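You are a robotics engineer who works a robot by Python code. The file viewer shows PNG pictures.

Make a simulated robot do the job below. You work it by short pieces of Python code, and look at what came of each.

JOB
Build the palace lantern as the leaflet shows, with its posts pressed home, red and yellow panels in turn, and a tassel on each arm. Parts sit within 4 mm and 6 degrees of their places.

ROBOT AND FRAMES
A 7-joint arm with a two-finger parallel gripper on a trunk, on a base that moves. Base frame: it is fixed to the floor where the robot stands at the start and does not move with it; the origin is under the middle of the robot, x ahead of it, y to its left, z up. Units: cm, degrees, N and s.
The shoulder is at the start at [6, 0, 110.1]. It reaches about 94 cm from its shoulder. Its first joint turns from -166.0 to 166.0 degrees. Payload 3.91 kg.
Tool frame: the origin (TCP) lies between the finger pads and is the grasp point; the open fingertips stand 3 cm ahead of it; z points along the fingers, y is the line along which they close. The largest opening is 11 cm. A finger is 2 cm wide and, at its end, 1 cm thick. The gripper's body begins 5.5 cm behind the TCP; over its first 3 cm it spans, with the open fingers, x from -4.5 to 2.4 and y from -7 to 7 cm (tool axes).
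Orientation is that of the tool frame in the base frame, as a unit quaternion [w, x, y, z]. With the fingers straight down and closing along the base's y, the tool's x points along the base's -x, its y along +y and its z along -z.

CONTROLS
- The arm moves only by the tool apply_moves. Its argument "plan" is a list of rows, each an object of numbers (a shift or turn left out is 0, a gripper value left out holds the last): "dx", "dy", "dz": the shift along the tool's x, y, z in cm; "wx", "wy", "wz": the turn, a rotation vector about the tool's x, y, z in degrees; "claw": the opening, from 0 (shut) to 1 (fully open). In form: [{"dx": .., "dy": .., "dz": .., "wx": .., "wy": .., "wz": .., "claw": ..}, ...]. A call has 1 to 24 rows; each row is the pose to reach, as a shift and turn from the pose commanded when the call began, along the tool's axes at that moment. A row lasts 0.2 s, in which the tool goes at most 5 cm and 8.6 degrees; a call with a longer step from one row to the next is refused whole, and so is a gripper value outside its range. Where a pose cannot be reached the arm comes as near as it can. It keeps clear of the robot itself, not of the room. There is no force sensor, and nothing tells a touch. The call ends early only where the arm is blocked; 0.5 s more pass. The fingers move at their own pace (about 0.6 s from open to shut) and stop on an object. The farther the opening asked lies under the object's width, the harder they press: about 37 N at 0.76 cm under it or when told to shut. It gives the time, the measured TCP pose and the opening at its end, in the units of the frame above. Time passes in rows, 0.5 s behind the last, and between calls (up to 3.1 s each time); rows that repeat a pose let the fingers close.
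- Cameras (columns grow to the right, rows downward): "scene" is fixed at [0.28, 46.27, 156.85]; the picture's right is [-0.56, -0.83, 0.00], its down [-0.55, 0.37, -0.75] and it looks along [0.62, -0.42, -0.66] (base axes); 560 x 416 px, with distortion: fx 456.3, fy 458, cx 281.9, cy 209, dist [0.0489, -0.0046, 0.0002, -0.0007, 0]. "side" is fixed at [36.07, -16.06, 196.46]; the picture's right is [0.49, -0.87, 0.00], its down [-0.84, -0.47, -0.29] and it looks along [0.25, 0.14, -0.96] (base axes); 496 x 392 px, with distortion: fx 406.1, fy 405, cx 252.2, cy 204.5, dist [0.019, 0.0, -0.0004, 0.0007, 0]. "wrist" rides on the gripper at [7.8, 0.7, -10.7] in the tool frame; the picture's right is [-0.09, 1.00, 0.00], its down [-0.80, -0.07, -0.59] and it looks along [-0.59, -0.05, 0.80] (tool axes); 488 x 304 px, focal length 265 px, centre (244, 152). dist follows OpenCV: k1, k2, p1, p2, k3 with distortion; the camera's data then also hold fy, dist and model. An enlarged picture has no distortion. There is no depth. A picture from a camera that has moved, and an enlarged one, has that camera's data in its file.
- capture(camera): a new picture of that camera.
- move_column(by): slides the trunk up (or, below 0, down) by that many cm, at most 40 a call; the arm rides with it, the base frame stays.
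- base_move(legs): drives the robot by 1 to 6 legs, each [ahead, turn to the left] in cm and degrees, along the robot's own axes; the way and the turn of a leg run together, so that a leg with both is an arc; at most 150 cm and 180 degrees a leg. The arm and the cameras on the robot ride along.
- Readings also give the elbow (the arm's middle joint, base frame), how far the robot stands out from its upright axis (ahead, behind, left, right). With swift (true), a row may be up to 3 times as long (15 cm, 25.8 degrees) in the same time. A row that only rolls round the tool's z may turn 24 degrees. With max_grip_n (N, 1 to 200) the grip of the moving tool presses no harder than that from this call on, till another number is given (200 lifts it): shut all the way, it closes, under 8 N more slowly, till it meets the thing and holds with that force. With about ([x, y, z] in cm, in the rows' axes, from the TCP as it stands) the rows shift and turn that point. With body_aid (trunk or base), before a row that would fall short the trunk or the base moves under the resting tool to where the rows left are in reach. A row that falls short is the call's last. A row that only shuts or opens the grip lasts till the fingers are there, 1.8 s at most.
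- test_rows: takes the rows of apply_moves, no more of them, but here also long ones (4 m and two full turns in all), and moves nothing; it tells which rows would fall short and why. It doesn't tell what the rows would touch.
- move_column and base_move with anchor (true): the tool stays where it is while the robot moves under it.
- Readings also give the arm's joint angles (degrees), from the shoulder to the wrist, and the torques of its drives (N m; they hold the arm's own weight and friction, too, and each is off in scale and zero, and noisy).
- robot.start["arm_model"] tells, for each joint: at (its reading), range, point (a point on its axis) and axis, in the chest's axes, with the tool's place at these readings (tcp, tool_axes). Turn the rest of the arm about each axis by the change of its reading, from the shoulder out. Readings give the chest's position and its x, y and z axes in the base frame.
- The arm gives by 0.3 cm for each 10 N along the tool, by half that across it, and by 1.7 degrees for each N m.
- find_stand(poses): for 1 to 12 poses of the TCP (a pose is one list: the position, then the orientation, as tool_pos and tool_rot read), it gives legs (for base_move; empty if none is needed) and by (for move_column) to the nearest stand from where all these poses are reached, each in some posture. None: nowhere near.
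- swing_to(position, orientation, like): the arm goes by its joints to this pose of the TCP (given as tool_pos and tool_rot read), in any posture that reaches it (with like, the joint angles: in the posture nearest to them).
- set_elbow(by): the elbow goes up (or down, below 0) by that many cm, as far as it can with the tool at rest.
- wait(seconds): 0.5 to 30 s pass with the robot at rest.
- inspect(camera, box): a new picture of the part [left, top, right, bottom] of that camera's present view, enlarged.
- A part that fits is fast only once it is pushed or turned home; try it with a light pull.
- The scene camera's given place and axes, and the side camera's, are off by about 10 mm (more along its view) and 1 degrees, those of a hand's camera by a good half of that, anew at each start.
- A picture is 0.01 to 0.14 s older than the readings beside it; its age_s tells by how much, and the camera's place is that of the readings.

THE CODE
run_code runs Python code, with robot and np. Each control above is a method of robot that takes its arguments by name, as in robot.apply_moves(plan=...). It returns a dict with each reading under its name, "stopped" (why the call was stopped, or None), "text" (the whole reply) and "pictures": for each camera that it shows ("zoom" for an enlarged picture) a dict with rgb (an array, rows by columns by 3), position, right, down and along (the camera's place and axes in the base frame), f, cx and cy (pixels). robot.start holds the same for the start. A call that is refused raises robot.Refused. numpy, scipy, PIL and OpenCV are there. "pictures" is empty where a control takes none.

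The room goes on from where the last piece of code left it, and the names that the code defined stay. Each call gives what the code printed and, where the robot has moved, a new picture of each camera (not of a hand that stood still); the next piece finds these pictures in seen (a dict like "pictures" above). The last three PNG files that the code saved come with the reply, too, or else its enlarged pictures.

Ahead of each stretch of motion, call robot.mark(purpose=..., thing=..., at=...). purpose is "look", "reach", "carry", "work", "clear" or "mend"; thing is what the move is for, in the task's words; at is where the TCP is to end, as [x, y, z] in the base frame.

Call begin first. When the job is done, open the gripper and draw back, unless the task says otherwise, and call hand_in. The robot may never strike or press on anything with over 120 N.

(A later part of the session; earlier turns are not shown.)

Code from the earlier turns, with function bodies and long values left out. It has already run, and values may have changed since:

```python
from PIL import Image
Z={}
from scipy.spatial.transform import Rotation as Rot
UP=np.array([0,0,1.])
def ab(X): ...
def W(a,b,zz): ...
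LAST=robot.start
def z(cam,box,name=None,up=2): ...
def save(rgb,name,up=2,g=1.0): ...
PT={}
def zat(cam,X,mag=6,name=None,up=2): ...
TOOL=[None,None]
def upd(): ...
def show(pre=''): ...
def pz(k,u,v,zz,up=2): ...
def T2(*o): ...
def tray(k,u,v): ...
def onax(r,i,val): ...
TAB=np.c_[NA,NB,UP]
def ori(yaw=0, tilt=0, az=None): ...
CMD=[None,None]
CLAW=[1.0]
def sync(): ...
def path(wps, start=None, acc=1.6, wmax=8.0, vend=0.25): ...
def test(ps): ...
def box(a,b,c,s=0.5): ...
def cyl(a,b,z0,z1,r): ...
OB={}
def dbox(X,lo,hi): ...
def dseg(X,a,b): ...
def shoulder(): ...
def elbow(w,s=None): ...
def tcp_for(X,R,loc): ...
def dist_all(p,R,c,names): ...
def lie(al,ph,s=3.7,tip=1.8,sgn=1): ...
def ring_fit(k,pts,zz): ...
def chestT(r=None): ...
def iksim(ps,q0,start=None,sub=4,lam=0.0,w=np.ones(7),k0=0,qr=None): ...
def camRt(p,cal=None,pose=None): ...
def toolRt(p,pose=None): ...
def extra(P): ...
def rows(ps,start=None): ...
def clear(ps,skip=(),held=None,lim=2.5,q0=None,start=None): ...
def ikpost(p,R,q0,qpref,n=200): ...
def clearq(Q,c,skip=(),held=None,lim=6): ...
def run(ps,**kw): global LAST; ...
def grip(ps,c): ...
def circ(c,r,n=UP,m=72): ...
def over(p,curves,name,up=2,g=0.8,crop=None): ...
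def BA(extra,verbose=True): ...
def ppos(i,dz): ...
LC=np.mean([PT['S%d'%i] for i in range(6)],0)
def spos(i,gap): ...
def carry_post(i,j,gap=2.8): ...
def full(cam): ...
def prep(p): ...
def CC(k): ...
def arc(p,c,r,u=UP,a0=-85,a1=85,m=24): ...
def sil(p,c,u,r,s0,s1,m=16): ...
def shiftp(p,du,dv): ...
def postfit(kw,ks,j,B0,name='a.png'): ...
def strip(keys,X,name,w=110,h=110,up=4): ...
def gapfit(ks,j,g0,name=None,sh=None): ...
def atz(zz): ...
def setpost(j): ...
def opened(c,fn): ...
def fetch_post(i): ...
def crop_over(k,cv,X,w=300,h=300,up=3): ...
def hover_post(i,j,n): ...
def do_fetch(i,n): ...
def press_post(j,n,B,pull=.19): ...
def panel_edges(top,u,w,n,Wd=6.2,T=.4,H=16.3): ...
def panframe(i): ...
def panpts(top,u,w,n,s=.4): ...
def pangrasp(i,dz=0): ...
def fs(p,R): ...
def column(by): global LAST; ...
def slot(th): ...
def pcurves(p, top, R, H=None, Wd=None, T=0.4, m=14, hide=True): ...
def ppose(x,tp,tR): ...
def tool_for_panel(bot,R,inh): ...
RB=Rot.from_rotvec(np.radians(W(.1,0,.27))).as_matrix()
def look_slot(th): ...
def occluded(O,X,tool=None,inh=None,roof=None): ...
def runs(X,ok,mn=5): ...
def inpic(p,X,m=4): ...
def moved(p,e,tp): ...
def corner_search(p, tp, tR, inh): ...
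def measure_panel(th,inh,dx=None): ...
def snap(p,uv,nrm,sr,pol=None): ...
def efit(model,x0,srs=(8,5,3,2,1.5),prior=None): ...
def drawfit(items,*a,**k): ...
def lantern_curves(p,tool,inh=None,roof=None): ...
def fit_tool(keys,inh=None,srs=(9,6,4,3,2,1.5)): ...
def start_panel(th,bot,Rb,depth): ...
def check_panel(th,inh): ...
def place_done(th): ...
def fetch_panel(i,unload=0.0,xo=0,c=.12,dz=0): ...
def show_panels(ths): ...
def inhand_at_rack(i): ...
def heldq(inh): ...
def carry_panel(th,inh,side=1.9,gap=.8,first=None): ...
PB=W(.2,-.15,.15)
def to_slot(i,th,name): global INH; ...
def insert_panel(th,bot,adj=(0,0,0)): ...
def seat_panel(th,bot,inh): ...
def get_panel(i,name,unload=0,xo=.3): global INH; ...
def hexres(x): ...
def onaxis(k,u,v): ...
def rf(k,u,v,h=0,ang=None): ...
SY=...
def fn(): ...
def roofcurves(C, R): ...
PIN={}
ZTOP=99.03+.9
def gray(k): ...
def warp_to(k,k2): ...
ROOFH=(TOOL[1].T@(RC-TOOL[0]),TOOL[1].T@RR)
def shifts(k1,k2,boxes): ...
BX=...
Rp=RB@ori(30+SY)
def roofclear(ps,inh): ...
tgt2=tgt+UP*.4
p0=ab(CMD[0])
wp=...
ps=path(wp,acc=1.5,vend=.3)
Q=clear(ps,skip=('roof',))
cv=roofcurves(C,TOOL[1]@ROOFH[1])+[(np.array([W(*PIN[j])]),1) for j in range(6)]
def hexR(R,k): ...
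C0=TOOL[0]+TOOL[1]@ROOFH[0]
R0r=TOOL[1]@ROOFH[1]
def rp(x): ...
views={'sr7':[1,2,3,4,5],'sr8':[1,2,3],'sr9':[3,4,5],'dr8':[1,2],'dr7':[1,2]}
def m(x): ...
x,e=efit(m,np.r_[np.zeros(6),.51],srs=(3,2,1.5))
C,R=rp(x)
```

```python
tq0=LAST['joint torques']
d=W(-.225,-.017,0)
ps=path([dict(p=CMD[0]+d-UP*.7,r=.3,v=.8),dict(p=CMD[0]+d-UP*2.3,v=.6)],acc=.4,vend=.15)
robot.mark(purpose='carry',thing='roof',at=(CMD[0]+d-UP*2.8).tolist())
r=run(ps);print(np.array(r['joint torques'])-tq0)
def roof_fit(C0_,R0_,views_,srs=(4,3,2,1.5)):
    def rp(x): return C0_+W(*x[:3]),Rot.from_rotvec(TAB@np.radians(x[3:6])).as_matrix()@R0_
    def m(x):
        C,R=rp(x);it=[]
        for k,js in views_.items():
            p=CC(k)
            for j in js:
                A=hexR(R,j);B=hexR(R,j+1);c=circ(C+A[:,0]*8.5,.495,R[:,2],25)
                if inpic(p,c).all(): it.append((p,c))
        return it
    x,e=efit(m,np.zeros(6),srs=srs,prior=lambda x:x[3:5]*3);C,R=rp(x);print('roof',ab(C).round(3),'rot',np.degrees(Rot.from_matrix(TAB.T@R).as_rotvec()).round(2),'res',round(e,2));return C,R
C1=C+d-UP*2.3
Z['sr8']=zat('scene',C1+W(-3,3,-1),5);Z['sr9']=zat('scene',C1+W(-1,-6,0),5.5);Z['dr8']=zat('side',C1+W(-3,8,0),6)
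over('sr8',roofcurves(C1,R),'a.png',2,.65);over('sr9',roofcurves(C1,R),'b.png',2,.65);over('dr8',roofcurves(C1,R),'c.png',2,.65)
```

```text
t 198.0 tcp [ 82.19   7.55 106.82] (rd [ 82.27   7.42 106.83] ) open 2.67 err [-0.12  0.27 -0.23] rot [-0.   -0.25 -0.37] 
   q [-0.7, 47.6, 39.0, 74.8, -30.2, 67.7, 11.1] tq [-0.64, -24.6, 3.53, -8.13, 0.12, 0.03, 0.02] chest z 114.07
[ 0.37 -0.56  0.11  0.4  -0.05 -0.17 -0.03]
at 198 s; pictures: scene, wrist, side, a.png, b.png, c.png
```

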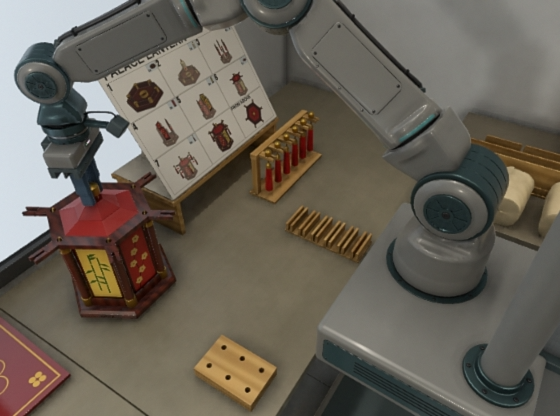

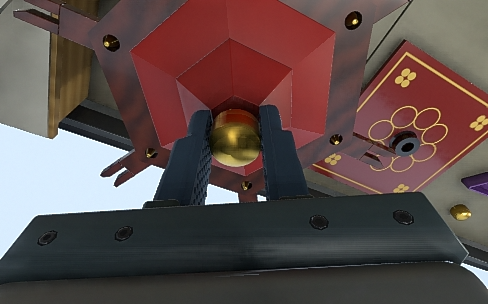

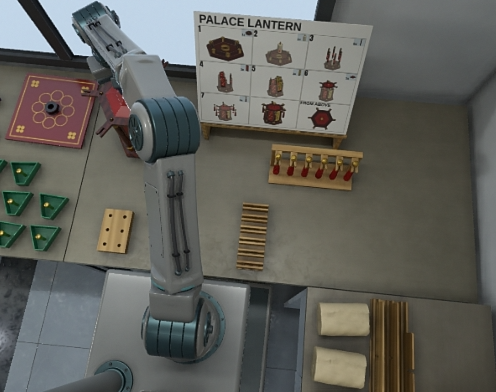

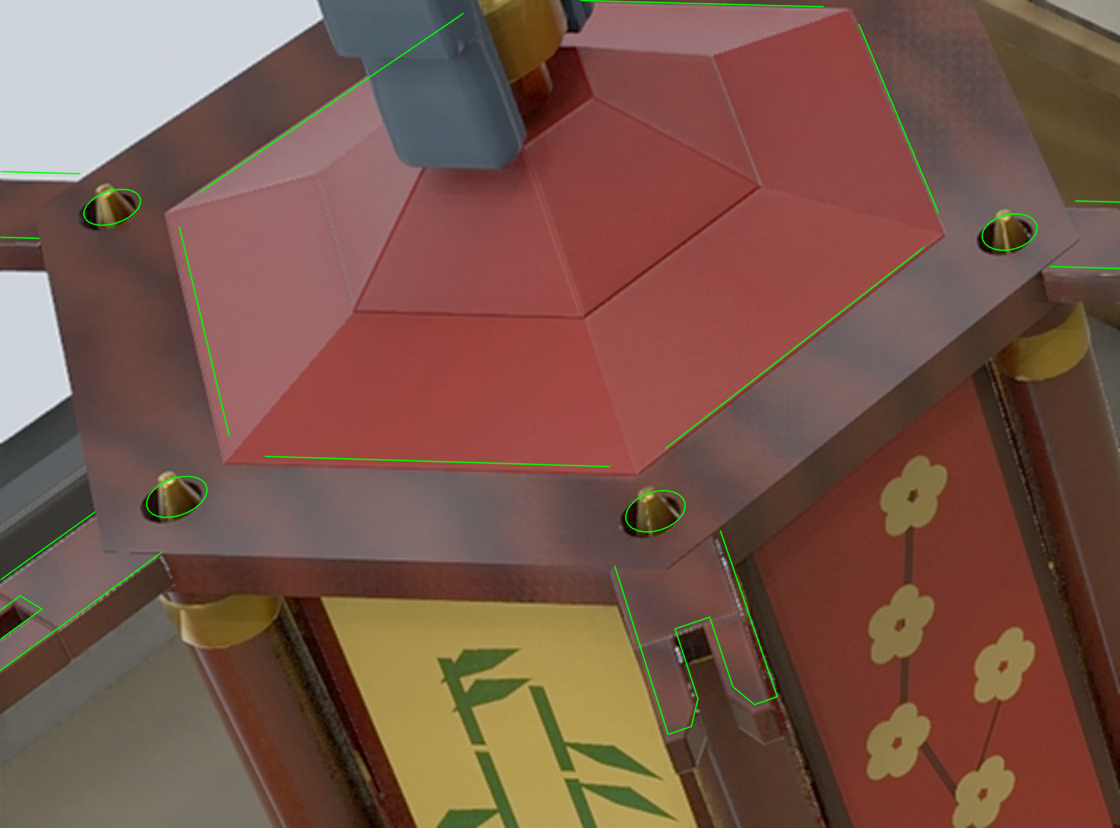

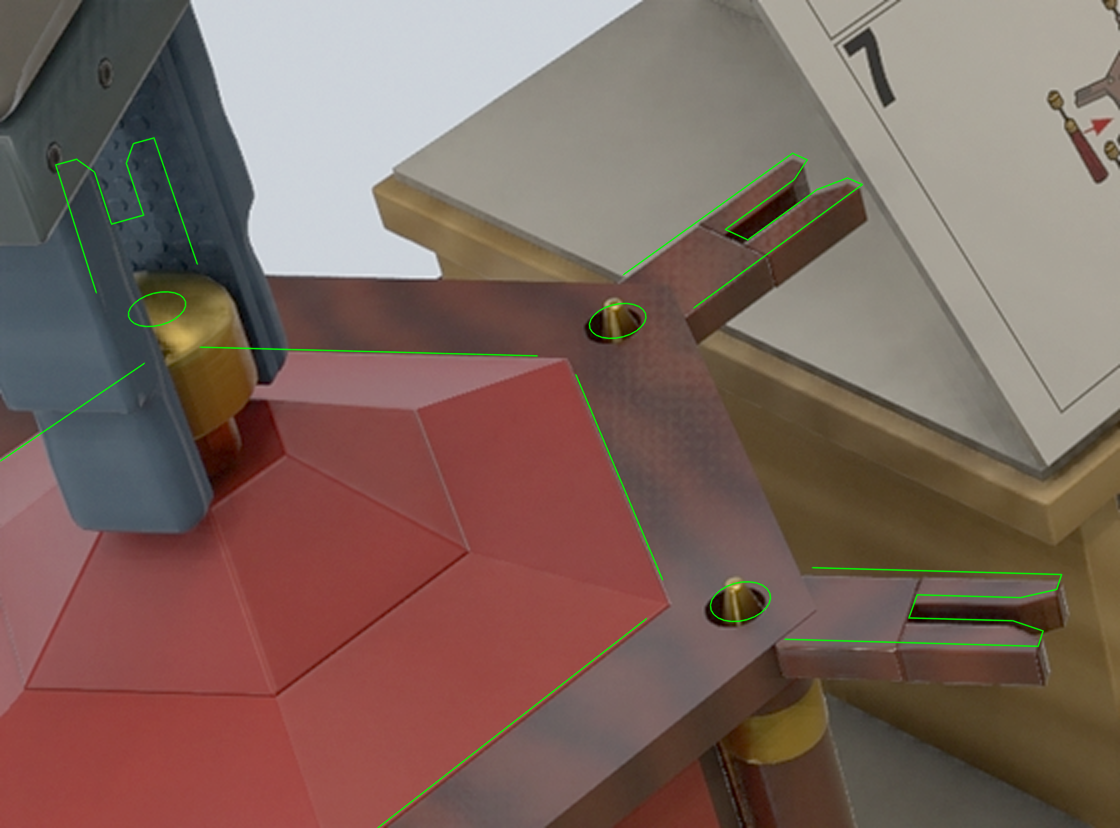

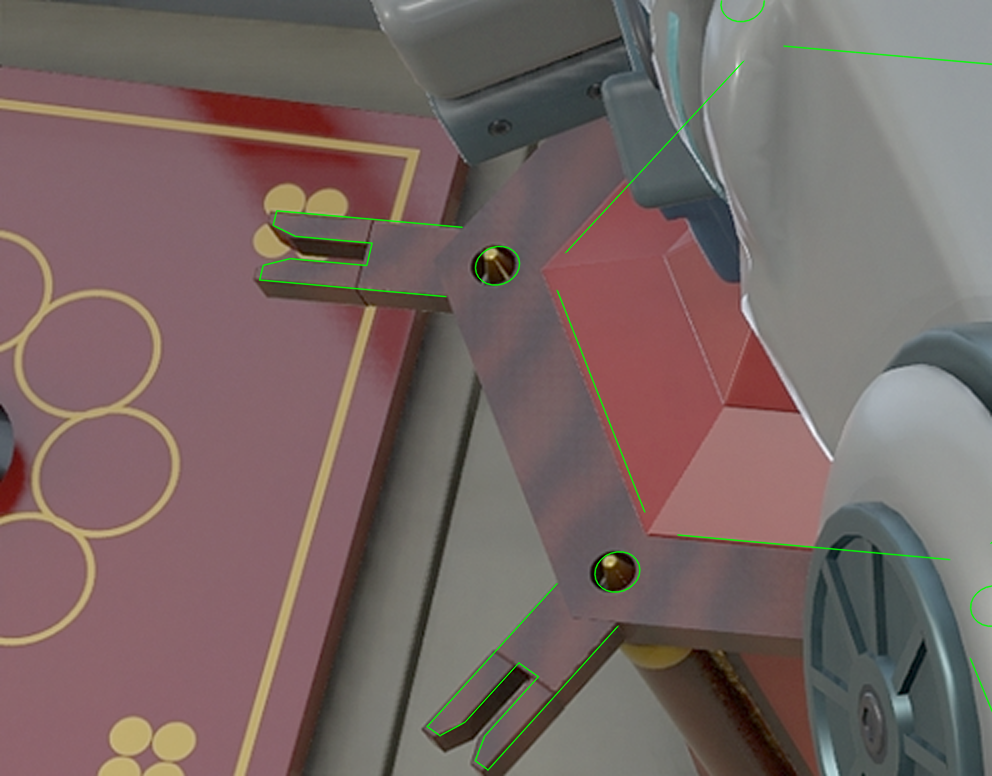

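```python
tq0=np.array(LAST['joint torques'])
r=run(path([dict(p=CMD[0]+W(0,-.07,-.85),v=.4)],acc=.3,vend=.15));print(np.array(r['joint torques'])-tq0)
C1=np.r_[C1[:2],100.0]
Z['sr8']=zat('scene',C1+W(-3,3,-1),5);Z['sr9']=zat('scene',C1+W(-1,-6,0),5.5);Z['dr8']=zat('side',C1+W(-3,8,0),6)
C2,R2=roof_fit(C1,R,{'sr8':[1,2,3],'sr9':[3,4],'dr8':[1,2]})
over('sr8',roofcurves(C2,R2),'a.png',2,.65);over('sr9',roofcurves(C2,R2),'b.png',2,.65);over('dr8',roofcurves(C2,R2),'c.png',2,.65)
```

```text
t 198.7 tcp [ 82.18   7.32 106.57] (rd [ 82.15   7.36 106.51] ) open 2.69 err [-0.12  0.11  0.38] rot [ 0.11 -0.18 -0.33] 
   q [-0.6, 47.8, 38.9, 74.9, -30.2, 67.2, 11.0] tq [-1.13, -17.52, 1.75, -5.53, -0.01, 0.0, 0.05] chest z 114.08
[-0.49  7.08 -1.78  2.6  -0.13 -0.03  0.03]
roof [ 82.128   7.33  100.067] rot [-0.07 -0.07 29.54] res 0.17
at 199 s; pictures: scene, wrist, side, a.png, b.png, c.png
```

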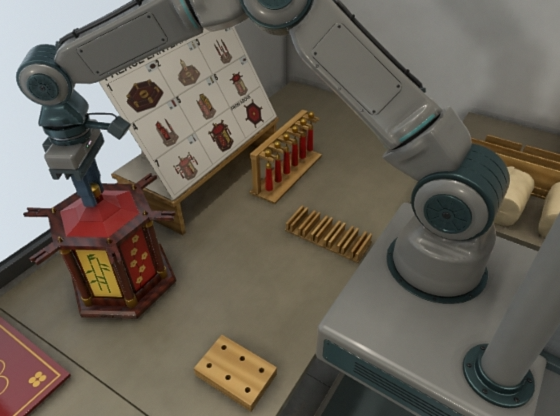

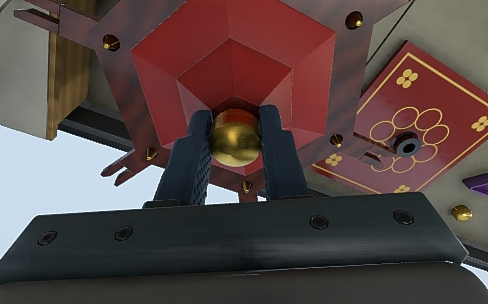

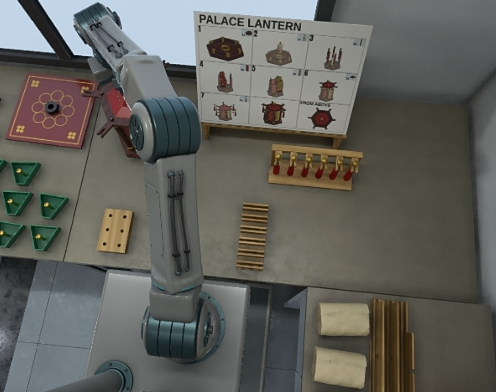

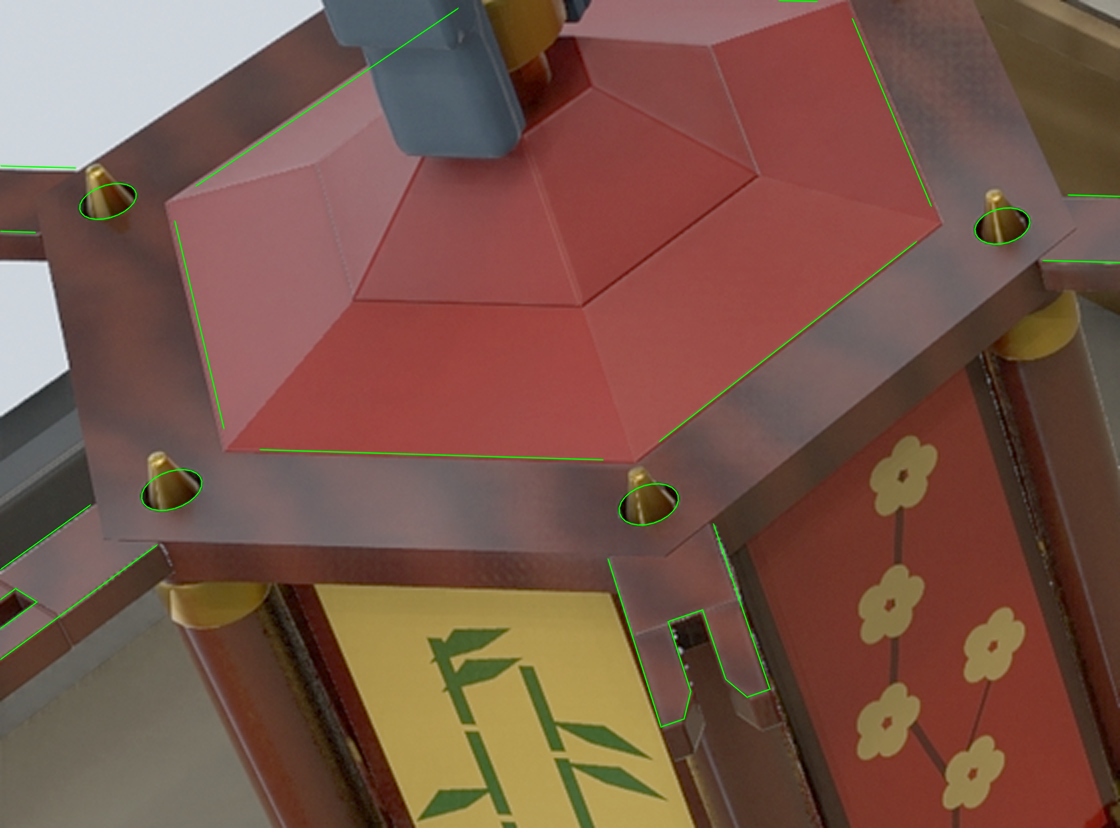

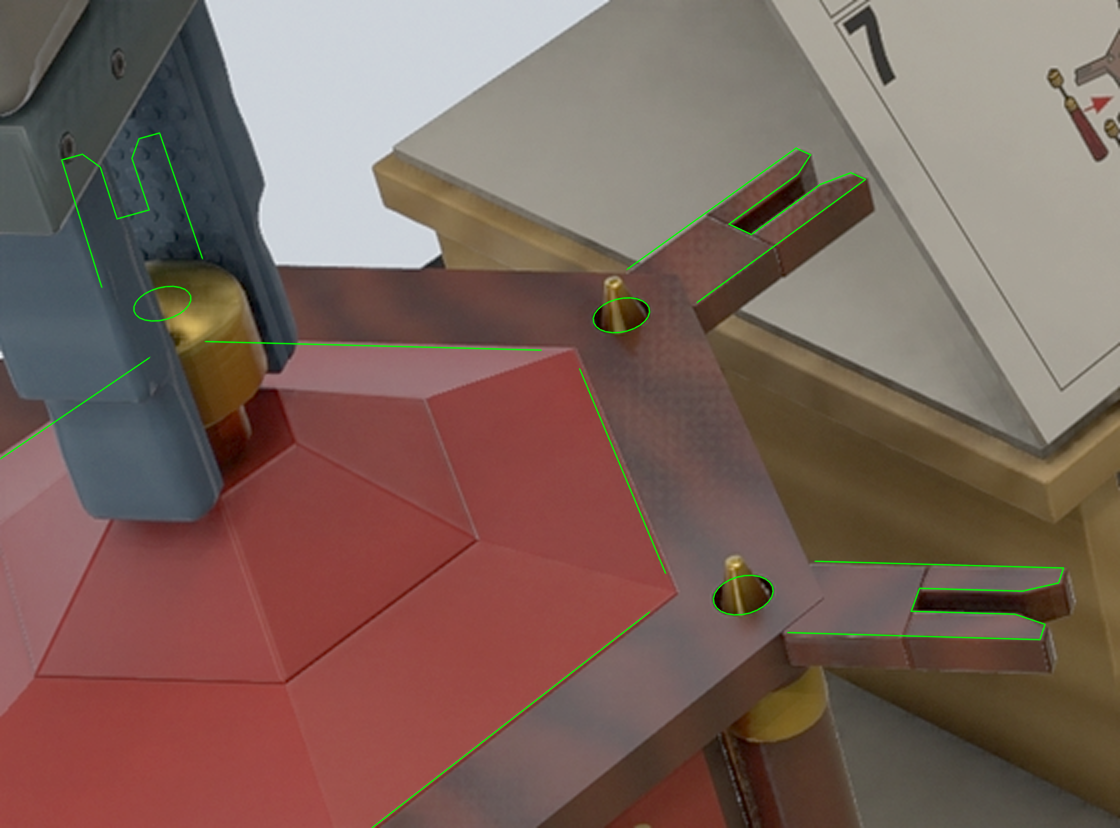

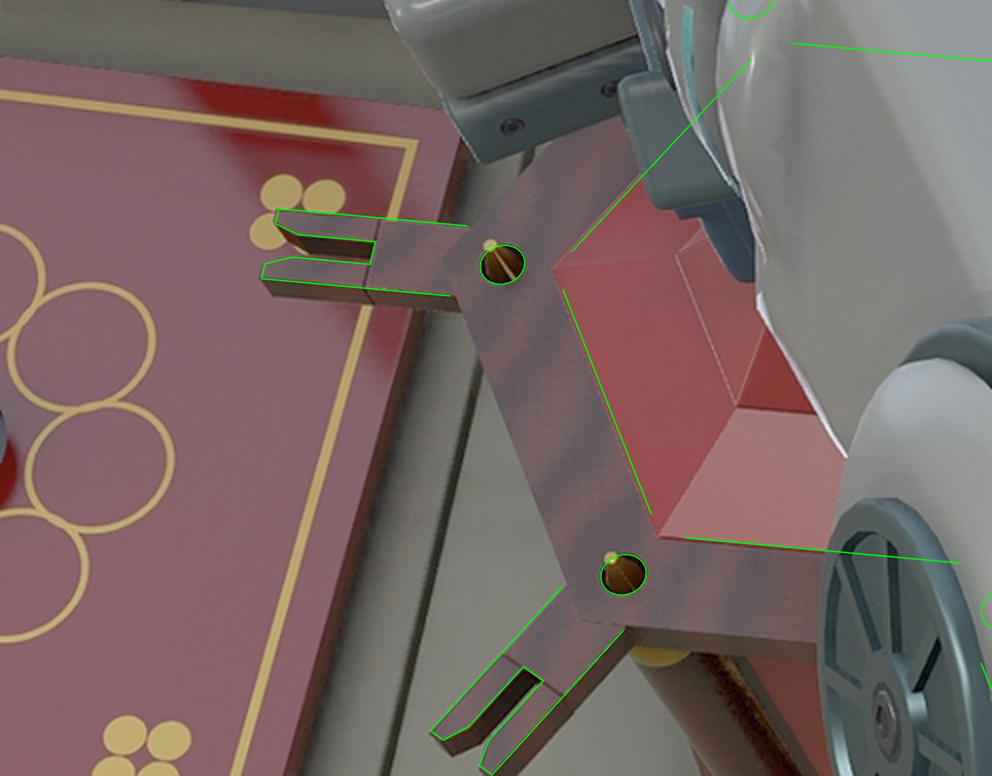

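```python
RF=[C2.copy(),R2.copy()]
Z['st0']=zat('scene',(PT['T0']+PT['T1'])/2-UP*4,6);Z['dt0']=zat('side',PT['T1']-UP*4,6)
save(Z['st0']['rgb'],'a.png',2,.65);save(Z['dt0']['rgb'],'b.png',2,.65);save(Z['w1t']['rgb'],'c.png',2,.65)
```

```text
at 199 s; pictures: a.png, b.png, c.png
```

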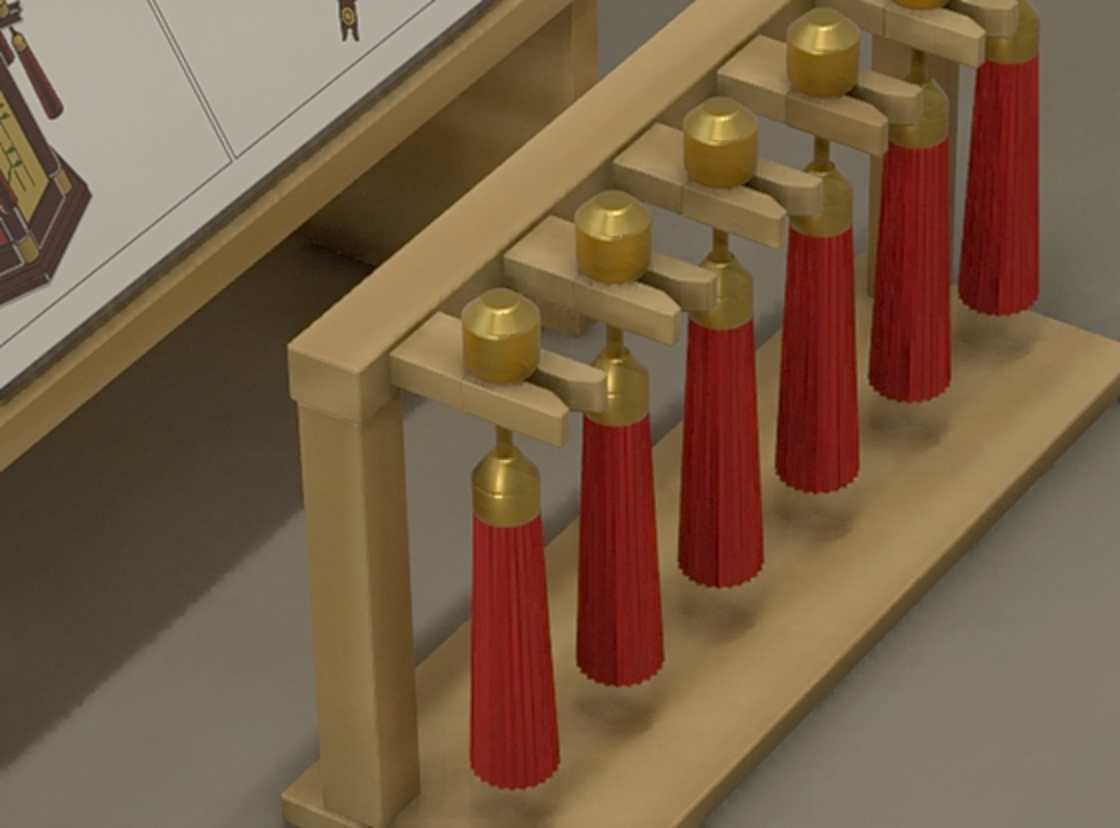

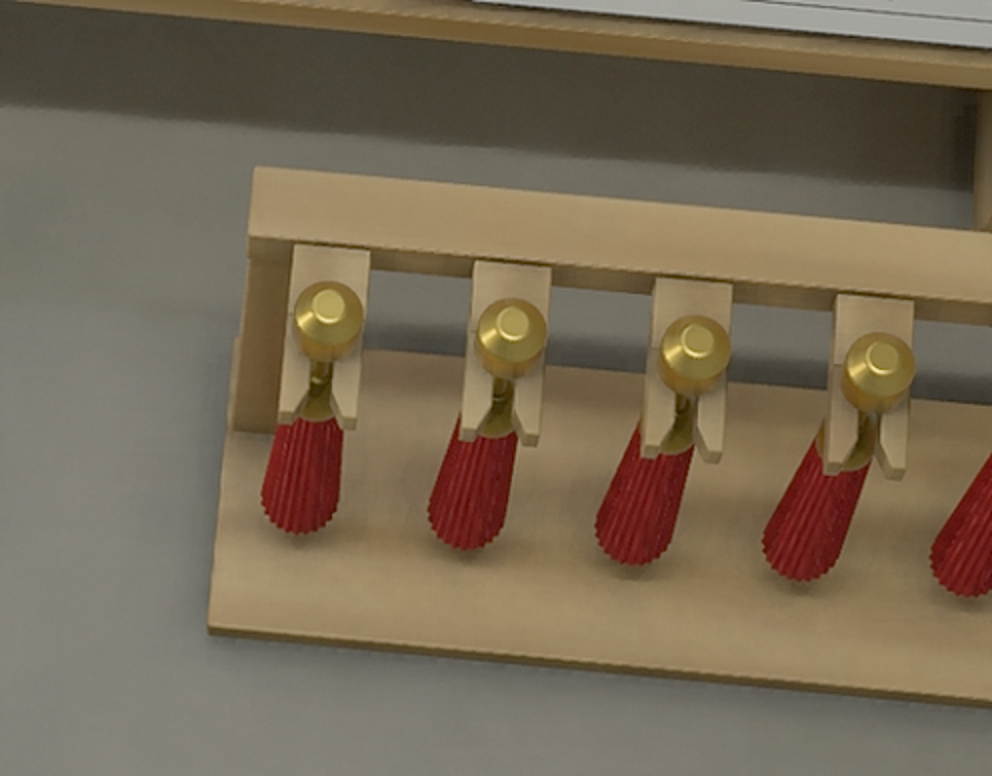

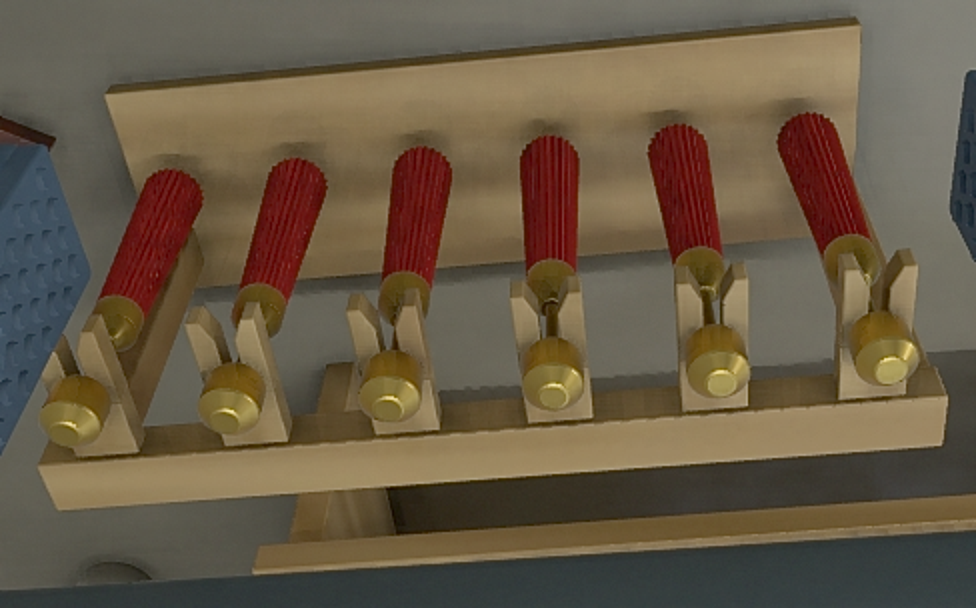

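```python
print('bead top',T2(('st0',501,299),('dt0',329,304)),ab(PT['T0']))
print('fork L tip top outer',T2(('st0',553,418),('dt0',279,412)),' R tip',T2(('st0',605,370),('dt0',355,419)))
print('fork root',T2(('st0',391,355),('dt0',294,244)),T2(('st0',444,312),('dt0',369,251)))
print('bar corner',T2(('st0',358,370),('dt0',248,236)),T2(('st0',288,346),('dt0',255,167)))
print('slot end side',T2(('st0',463,382),('dt0',288,313)))
prof=[(0,.35),(-.5,.8),(-1.6,.8),(-4.0,.18),(-4.6,.7),(-5.4,.72),(-12.3,1.0)]
cv=[circ(PT['T0']+UP*h,r) for h,r in prof]
im1=over('st0',cv,None,3,.65,crop=(620,400,920,1230));im2=over('dt0',cv,None,5,.65,crop=(620,620,980,1450));im3=over('w1t',cv,None,5,.65,crop=(1900,240,2400,1070))
Image.fromarray(np.hstack([im1,im2,im3])).save('a.png')
```

```text
bead top (array([ 71.296, -32.69 ,  94.622]), array([0.03, 0.03])) [ 71.282 -32.672  94.611]
fork L tip top outer (array([ 69.374, -31.772,  92.908]), array([0.072, 0.072]))  R tip (array([ 69.27 , -33.521,  93.084]), array([0.05, 0.05]))
fork root (array([ 73.463, -31.815,  92.964]), array([0.018, 0.018])) (array([ 73.372, -33.566,  93.05 ]), array([0.056, 0.056]))
bar corner (array([ 73.481, -30.725,  93.222]), array([0.015, 0.015])) (array([ 75.256, -30.751,  93.151]), array([0.005, 0.005]))
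slot end side (array([ 71.71 , -31.817,  92.953]), array([0.037, 0.037]))
at 199 s; pictures: a.png
```

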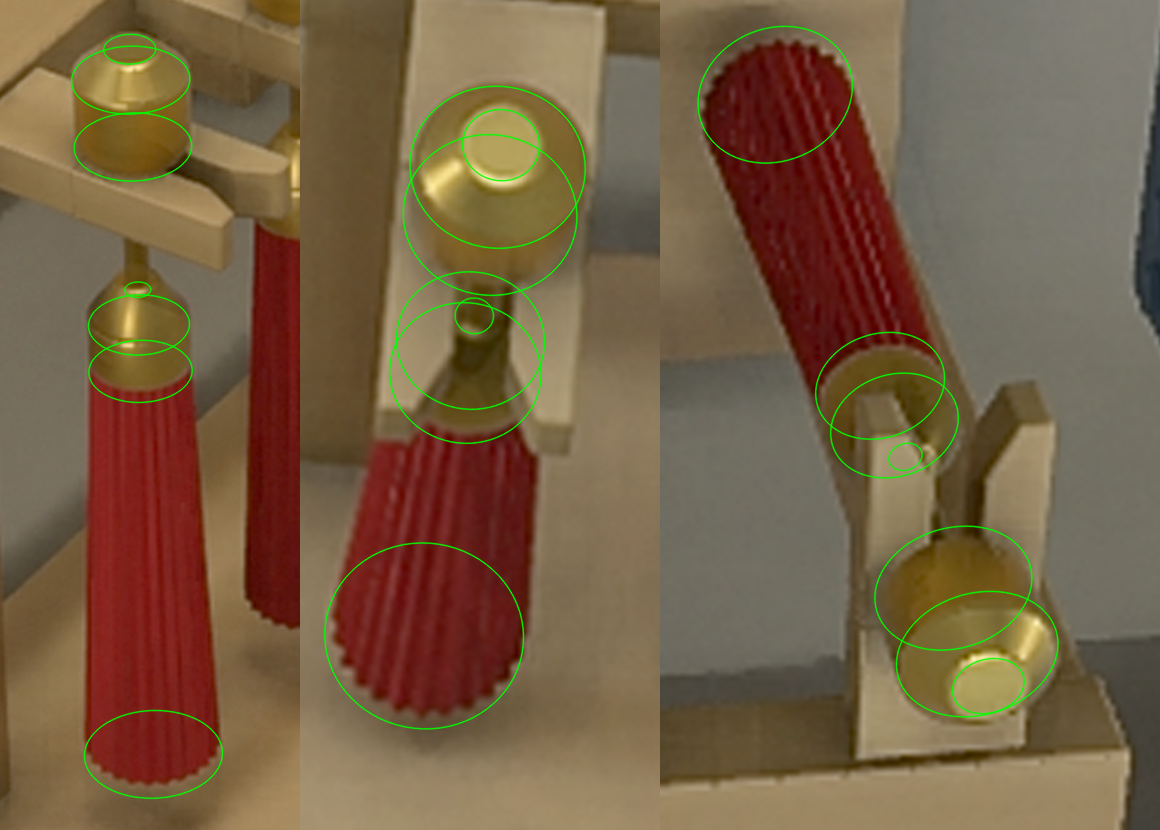

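```python
FO=np.array([(-1.7,.89),(2.38,.89),(2.38,.52),(1.72,.27),(0,.27),(0,-.27),(1.72,-.27),(2.38,-.52),(2.38,-.89),(-1.7,-.89)])
TP=[(0,.36),(-.42,.8),(-1.6,.8),(-1.6,.17),(-3.75,.17),(-4.4,.7),(-5.2,.72),(-12.1,.98)]
RA=TAB@Rot.from_euler('z',180-.32,degrees=True).as_matrix()
def rackfork(i): return PT['T%d'%i]-UP*1.61-RA[:,0]*.42,RA
def rooffork(ang):
    C,R=RF;k=int(round((ang-30)/60))%6;A=hexR(R,k);return C+A[:,0]*FR0+A[:,2]*FH,A
FR0,FH=11.49,-.04
def forkline(F): return F[0]+np.c_[FO,np.zeros(len(FO))]@F[1].T
cv=[forkline(rackfork(i)) for i in range(6)]+[circ(PT['T%d'%i]+UP*h,r) for i in range(6) for h,r in TP[:2]+TP[5:]]
over('st0',cv,'a.png',2,.65);over('w1t',cv,'b.png',2,.65);over('sr9',[forkline(rooffork(a)) for a in(-90,210)],'c.png',2,.65)
```

```text
at 199 s; pictures: a.png, b.png, c.png
```

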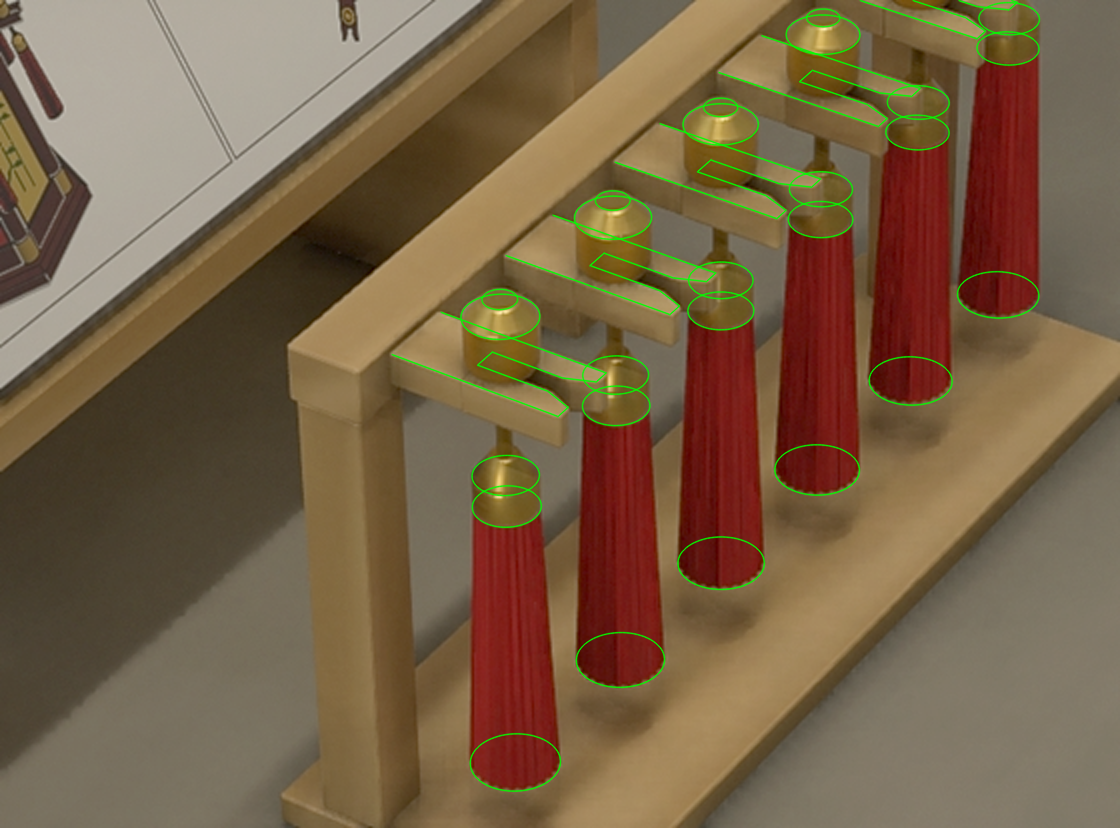

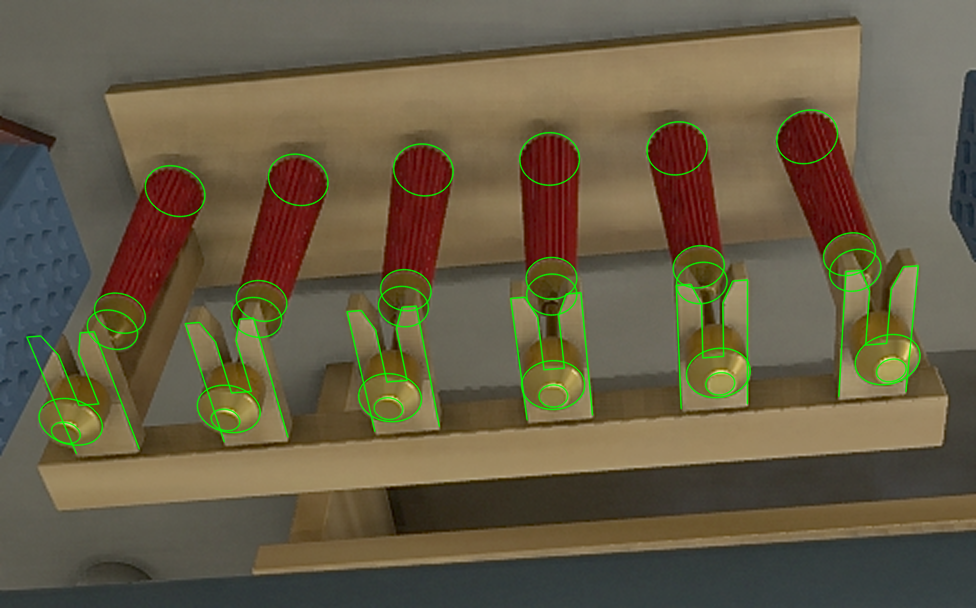

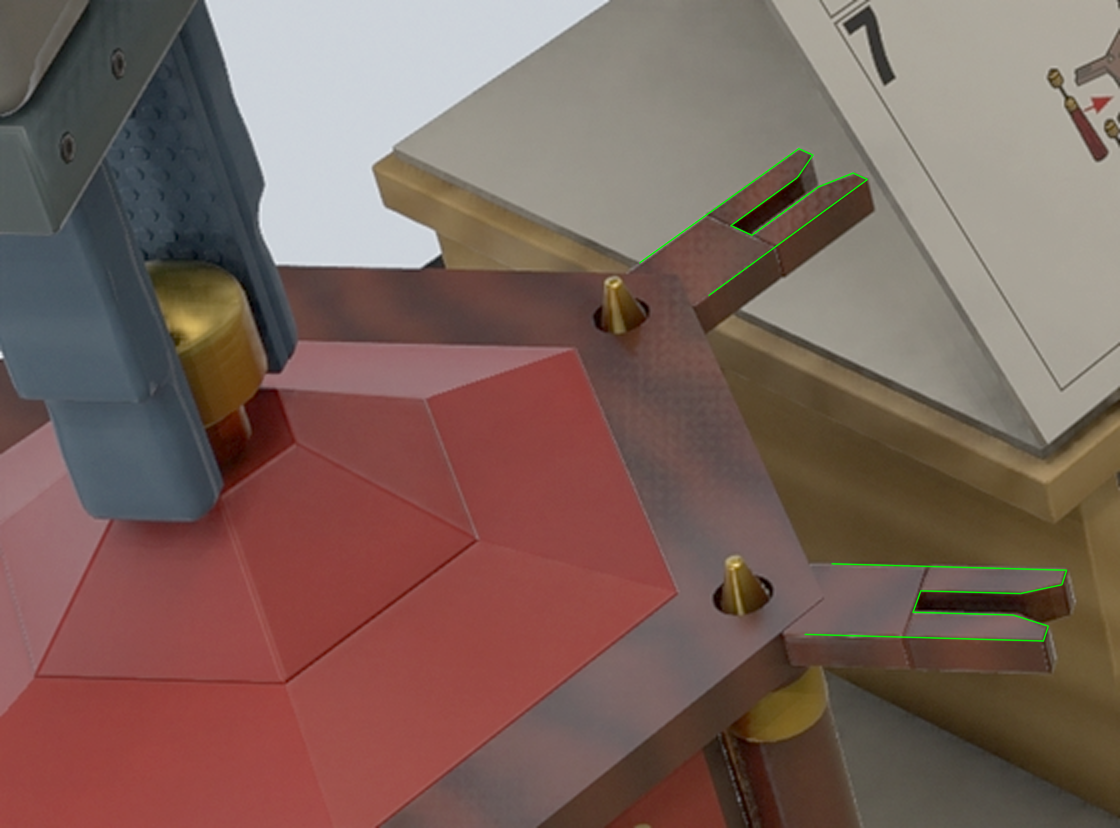

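```python
def roofpts():
    C,R=RF;P=[]
    for k in range(6):
        A=hexR(R,k);B=hexR(R,k+1)
        for r,h in[(9.7,0),(9.7,-1),(8.5,0),(7.3,0),(5.7,.55),(4.14,1.15),(2.8,2.1),(1.46,3.07)]: P+=[C+A[:,0]*r*(1-t)+B[:,0]*r*t+UP*h for t in np.linspace(0,1,16)[:-1]]
        P+=[C+A[:,0]*8.5+UP*.8]
    for h in(4.5,5.2,5.9): P+=list(circ(C+UP*h,1.4,m=16))
    P+=[C+UP*6.3]
    return np.array(P)@TAB
def forkpts(F): return np.array([F[0]+F[1]@[x,y,h] for x in np.linspace(-1.7,2.38,10) for y in(-.89,-.4,.4,.89) for h in(0,-.85)])@TAB
def taspts(top): return np.vstack([circ(top+UP*h,r,m=9) for h,r in TP+[(-7,.78),(-9,.86),(-10.5,.9)]])@TAB
OB['roof']=roofpts()
for a in(30,90,150,210,270,330): OB['F%d'%a]=forkpts(rooffork(a))
for i in range(6): OB['RF%d'%i]=forkpts(rackfork(i));OB['T%d'%i]=taspts(PT['T%d'%i])
INRACK=set(range(6));HUNG={}
def tasgrasp(i,tilt,clr=.14):
    R=ori(-.32,tilt);xo=.3 if tilt>5 else 0;s=np.sin(np.radians(tilt))
    return PT['T%d'%i]+UP*(-1.61+clr+(1-xo)*s)-R@[xo,0,3],R
g,Rg=tasgrasp(0,19);print(ab(g),Rg.T@(PT['T0']-g))
st=[CMD[0]+UP*.45,CMD[1].copy()]
ps=[(st[0],st[1],0.),(st[0],st[1],.4)];CL=CLAW[0];CLAW[0]=.4
hov=g+UP*2.0+W(-.3,0,0)+PB
ps+=path([dict(p=st[0]+UP*5.2,r=1.2,v=3),dict(p=W(75,-10,110),r=8,v=4.9),dict(p=hov+W(-.5,2,3.5),R=RB@Rg,c=.3,r=3,v=4.9),dict(p=hov,v=2.4)],start=st,acc=1.4);CLAW[0]=CL
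Q=clear(ps,lim=2.5)
for (p_,R_,c),q in zip(ps,Q): print(ab(p_).round(1),round(c,2),q.round(0))
```

```text
[ 70.589 -32.668  96.303] [-0.104  0.     1.826]
17 rows, reach 42.0..63.5 {('roof', 'fing'): (0.0, 0), ('T0', 'fing'): (1.42, 16), ('T1', 'fing'): (1.37, 16), ('RF0', 'fing'): (2.38, 16), ('RF1', 'fing'): (2.36, 16)}
  q end [ 48.  31.  29. 121. -25.  15.  -2.] min [ -0.  25.  29.  72. -30.  15.  -3.] max [ 49.  48.  43. 122. -22.  73.  10.] maxstep [6. 4. 2. 8. 1. 8. 3.] elbow [ 41. -31. 145.]
[ 82.3   7.2 106.6] 0.0 [ -0.  48.  39.  75. -30.  68.  10.]
[ 82.3   7.2 106.6] 0.4 [ -0.  48.  39.  75. -30.  68.  10.]
[ 82.3   7.2 107.4] 0.4 [ -0.  48.  39.  74. -30.  69.  10.]
[ 82.3   7.2 109.4] 0.4 [ -0.  46.  40.  73. -29.  71.  10.]
[ 82.1   6.6 111.7] 0.4 [  0.  45.  40.  72. -28.  73.   9.]
[ 80.5   2.9 111.4] 0.4 [  6.  41.  41.  80. -27.  69.   7.]
[ 78.7  -1.3 110.9] 0.4 [ 12.  37.  42.  88. -26.  66.   4.]
[ 77.   -5.5 110.4] 0.4 [ 19.  33.  43.  94. -25.  62.   1.]
[ 75.4  -9.7 109.6] 0.39 [ 25.  30.  43. 101. -24.  57.  -2.]
[ 74.1 -14.  108.4] 0.38 [ 31.  28.  42. 107. -23.  50.  -3.]
[ 73.  -18.2 106.8] 0.36 [ 36.  26.  40. 112. -23.  42.  -3.]
[ 72.  -22.4 105.2] 0.34 [ 41.  25.  38. 117. -22.  34.  -2.]
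[ 71.  -26.5 103.6] 0.32 [ 45.  25.  36. 120. -22.  26.  -2.]
[ 70.3 -29.7 102.3] 0.31 [ 48.  26.  34. 122. -22.  21.  -2.]
[ 70.2 -31.5 100.7] 0.3 [ 49.  28.  32. 122. -23.  17.  -2.]
[ 70.4 -32.5  99.1] 0.3 [ 48.  30.  30. 121. -25.  16.  -2.]
[ 70.5 -32.8  98.5] 0.3 [ 48.  31.  29. 121. -25.  15.  -2.]
at 199 s; pictures: none, as the robot has not moved
```

```python
def reach_tassel(i,tilt,via,unload=0,c0=.3,up=3.2):
    g,Rg=tasgrasp(i,tilt);st=[CMD[0]+UP*unload,CMD[1].copy()]
    ps=([(st[0],st[1],0.)] if unload else [])+[(st[0],st[1],c0)];CL=CLAW[0];CLAW[0]=c0
    hov=g+UP*2.0+W(-.3,0,0)+PB
    ps+=path([dict(p=st[0]+UP*up,r=1.2,v=3)]+via+[dict(p=hov+W(-.5,2.5,3),R=RB@Rg,c=.28,r=3,v=4.9),dict(p=hov,v=2.4)],start=st,acc=1.4);CLAW[0]=CL
    return ps,g
def carry_far(ang,g,Rg,tilt,start):
    B=Rg.T@(PT['T%d'%TI]-g);F,A=rooffork(ang);yaw=ang if ang<180 else ang-360;R=ori(yaw-.4,tilt)
    top=PT['T%d'%TI];t=ab(top);end=F+A[:,0]*3.5+UP*(1.61+.55);sg=1 if ang==30 else -1
    P=lambda X,R_:X-R_@B
    Rm=ori(yaw*.4,tilt)
    wp=[dict(p=P(top+W(-.3,0,.45),Rg),r=.3,v=1.2),dict(p=P(top+W(-3.8,0,.5),Rg),r=1,v=2),dict(p=P(W(68,t[1]+12,106),Rg),r=6,v=4.9),dict(p=P(W(76,-11,115),Rm),R=Rm,r=8,v=4.9),
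        dict(p=P(W(93.8,5.5,115.5),R),R=R,r=2.5,v=4.9),dict(p=P(W(95.3,7.3+sg*1.5,103.5),R),r=3,v=4),dict(p=P(end-sg*A[:,1]*2+A[:,0]*.2,R),r=1.5,v=3),dict(p=P(end,R),v=1.5)]
    return path(wp,start=start,acc=1.4),wp,B
for TI in(5,4,2):
    ps,g=reach_tassel(TI,19,[dict(p=W(74,-12,110),r=8,v=4.9)],unload=.45,c0=.4,up=5.2);Q=clear(ps,lim=1)
    g,Rg=tasgrasp(TI,19)
    ps2,wp,B=carry_far(30,g,Rg,19,(g,Rg));Q2=clear(ps2,lim=1,q0=Q[-1],start=(ps[-1][0],ps[-1][1]),skip=('T%d'%TI,))
    if TI==5:
        for (p_,R_,c),q in zip(ps2,Q2): print(ab(p_+R_@B).round(1),q.round(0))
```

```text
21 rows, reach 48.0..63.5 {('roof', 'fing'): (0.0, 0)}
  q end [ 68.  46.  35.  96. -20.  32. -30.] min [ -0.  27.  35.  72. -30.  32. -30.] max [ 68.  48.  43. 110. -19.  73.  10.] maxstep [6. 4. 1. 8. 1. 4. 4.] elbow [ 38. -42. 138.]
25 rows, reach 44.5..69.6 {('RF5', 'fing'): (0.61, 0), ('F30', 'fing'): (0.83, 24)}
  q end [ -9.  63.  39.  50. -38.  57.   9.] min [ -9.  15.  33.  49. -38.  27. -31.] max [ 72.  64.  49. 117. -10.  64.  10.] maxstep [ 7.  7.  3. 13.  4.  6.  5.] elbow [ 60.  -8. 129.]
[ 70.6 -53.6  95.1] [ 68.  47.  33.  97. -21.  29. -30.]
[ 68.8 -53.6  95.1] [ 70.  45.  34. 100. -21.  28. -31.]
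[ 67.4 -53.   95.7] [ 72.  43.  35. 103. -20.  27. -31.]
[ 67.5 -50.3  98.1] [ 71.  39.  36. 107. -19.  27. -29.]
[ 67.7 -46.9 101.2] [ 71.  33.  38. 110. -17.  28. -27.]
[ 68.  -43.2 104.3] [ 70.  28.  41. 113. -14.  30. -25.]
[ 68.7 -39.1 106.5] [ 69.  23.  44. 116. -12.  31. -22.]
[ 69.8 -34.7 108. ] [ 65.  20.  45. 117. -11.  32. -19.]
[ 71.  -30.2 109.4] [ 61.  18.  47. 117. -10.  33. -15.]
[ 72.2 -25.7 110.7] [ 56.  16.  48. 117. -11.  34. -11.]
[ 73.3 -21.3 112. ] [ 51.  15.  48. 115. -12.  36.  -6.]
[ 74.5 -16.8 113.3] [ 45.  16.  49. 113. -14.  39.  -0.]
[ 76.4 -12.5 114.3] [ 38.  18.  48. 108. -17.  41.   5.]
[ 79.   -8.6 114.9] [ 31.  22.  47. 102. -21.  45.   9.]
[ 82.3  -5.1 115.2] [ 24.  28.  46.  94. -25.  49.  10.]
[ 85.8  -1.9 115.3] [ 17.  34.  45.  84. -28.  53.   9.]
[ 89.4   1.4 115.4] [ 11.  41.  44.  73. -30.  58.   7.]
[ 92.8   4.6 115.3] [  5.  48.  44.  60. -32.  64.   3.]
[ 94.2   6.3 112.5] [  2.  52.  43.  56. -34.  63.   3.]
[ 94.6   7.4 108.8] [  1.  55.  42.  57. -35.  59.   4.]
[ 95.1   8.4 105. ] [ -1.  58.  40.  58. -36.  56.   5.]
[ 95.7  10.5 103. ] [ -4.  61.  39.  54. -37.  56.   6.]
[ 96.2  12.8 102.3] [ -7.  64.  39.  49. -38.  58.   7.]
[ 95.6  14.1 102.2] [ -8.  63.  39.  49. -38.  58.   8.]
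[ 95.2  14.7 102.2] [ -9.  63.  39.  50. -38.  57.   9.]
20 rows, reach 47.3..63.4 {('roof', 'fing'): (0.0, 0)}
  q end [ 66.  42.  34. 102. -20.  28. -26.] min [ -0.  27.  34.  72. -30.  28. -26.] max [ 66.  48.  43. 112. -19.  73.  10.] maxstep [6. 4. 1. 8. 1. 5. 4.] elbow [ 38. -40. 140.]
24 rows, reach 43.4..69.6 {('RF4', 'fing'): (0.6, 0), ('F30', 'fing'): (0.83, 23)}
  q end [ -9.  63.  39.  50. -38.  57.   9.] min [ -9.  15.  33.  49. -38.  23. -27.] max [ 69.  64.  49. 119. -11.  64.  10.] maxstep [ 7.  7.  3. 13.  4.  6.  5.] elbow [ 60.  -8. 129.]
18 rows, reach 45.0..63.4 {('roof', 'fing'): (0.0, 0)}
  q end [ 59.  36.  32. 113. -22.  21. -15.] min [ -0.  26.  32.  72. -30.  21. -15.] max [ 59.  48.  43. 116. -20.  73.  10.] maxstep [7. 4. 2. 9. 1. 6. 4.] elbow [ 40. -36. 143.]
23 rows, reach 40.3..69.6 {('RF2', 'fing'): (0.6, 0), ('F30', 'fing'): (0.83, 22)}
  q end [ -9.  63.  38.  50. -38.  57.   9.] min [ -9.  14.  30.  49. -38.  16. -16.] max [ 61.  63.  48. 125. -12.  64.  10.] maxstep [ 7.  7.  4. 13.  4.  6.  4.] elbow [ 60.  -8. 129.]
at 199 s; pictures: none, as the robot has not moved
```

```python
TI=5;TILT=19
ps,g=reach_tassel(TI,TILT,[dict(p=W(73,-12,110),r=8,v=4.9)],unload=.45,c0=.4,up=5.2);Q=clear(ps,lim=2.5)
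robot.mark(purpose='reach',thing='first tassel',at=g.tolist())
run(ps)
def look_rack(i):
    Z['wt']=z('wrist',[110,0,370,162]);Z['wtf']=z('wrist',[0,0,488,304]);Z['st']=zat('scene',PT['T%d'%i]+UP*.5,6)
look_rack(TI)
cv=[forkline(rackfork(i)) for i in range(6)]+[circ(PT['T%d'%i]+UP*h,r) for i in INRACK for h,r in TP[:2]+TP[5:]]
over('wt',cv,'a.png',2,.65);over('st',cv,'b.png',2,.65)
Z['Ld']=zat('side',RF[0],3.8);Z['Ls']=zat('scene',RF[0]-UP*3,3.1)
over('Ld',[forkline(rooffork(a)) for a in range(30,360,60)],'c.png',2,.65)
```

```text
21 rows, reach 47.4..63.4 {('roof', 'fing'): (0.0, 0), ('T4', 'fing'): (1.58, 20), ('T5', 'fing'): (1.36, 20), ('RF4', 'fing'): (2.47, 20), ('RF5', 'fing'): (2.35, 20)}
  q end [ 68.  46.  34.  96. -20.  32. -30.] min [ -0.  26.  34.  72. -30.  32. -30.] max [ 68.  48.  44. 111. -18.  73.  10.] maxstep [7. 4. 1. 8. 1. 4. 4.] elbow [ 38. -42. 138.]
t 203.6 tcp [ 70.05 -53.75  98.36] (rd [ 69.83 -53.8   98.27] ) open 3.09 err [-0.32  0.03 -0.09] rot [ 0.17 -0.   -0.1 ] 
   q [67.8, 45.2, 33.5, 96.6, -18.0, 31.2, -31.9] tq [-1.22, -20.33, 2.73, -6.75, 0.08, -0.28, 0.12] chest z 114.13
at 204 s; pictures: scene, wrist, side, a.png, b.png, c.png
```

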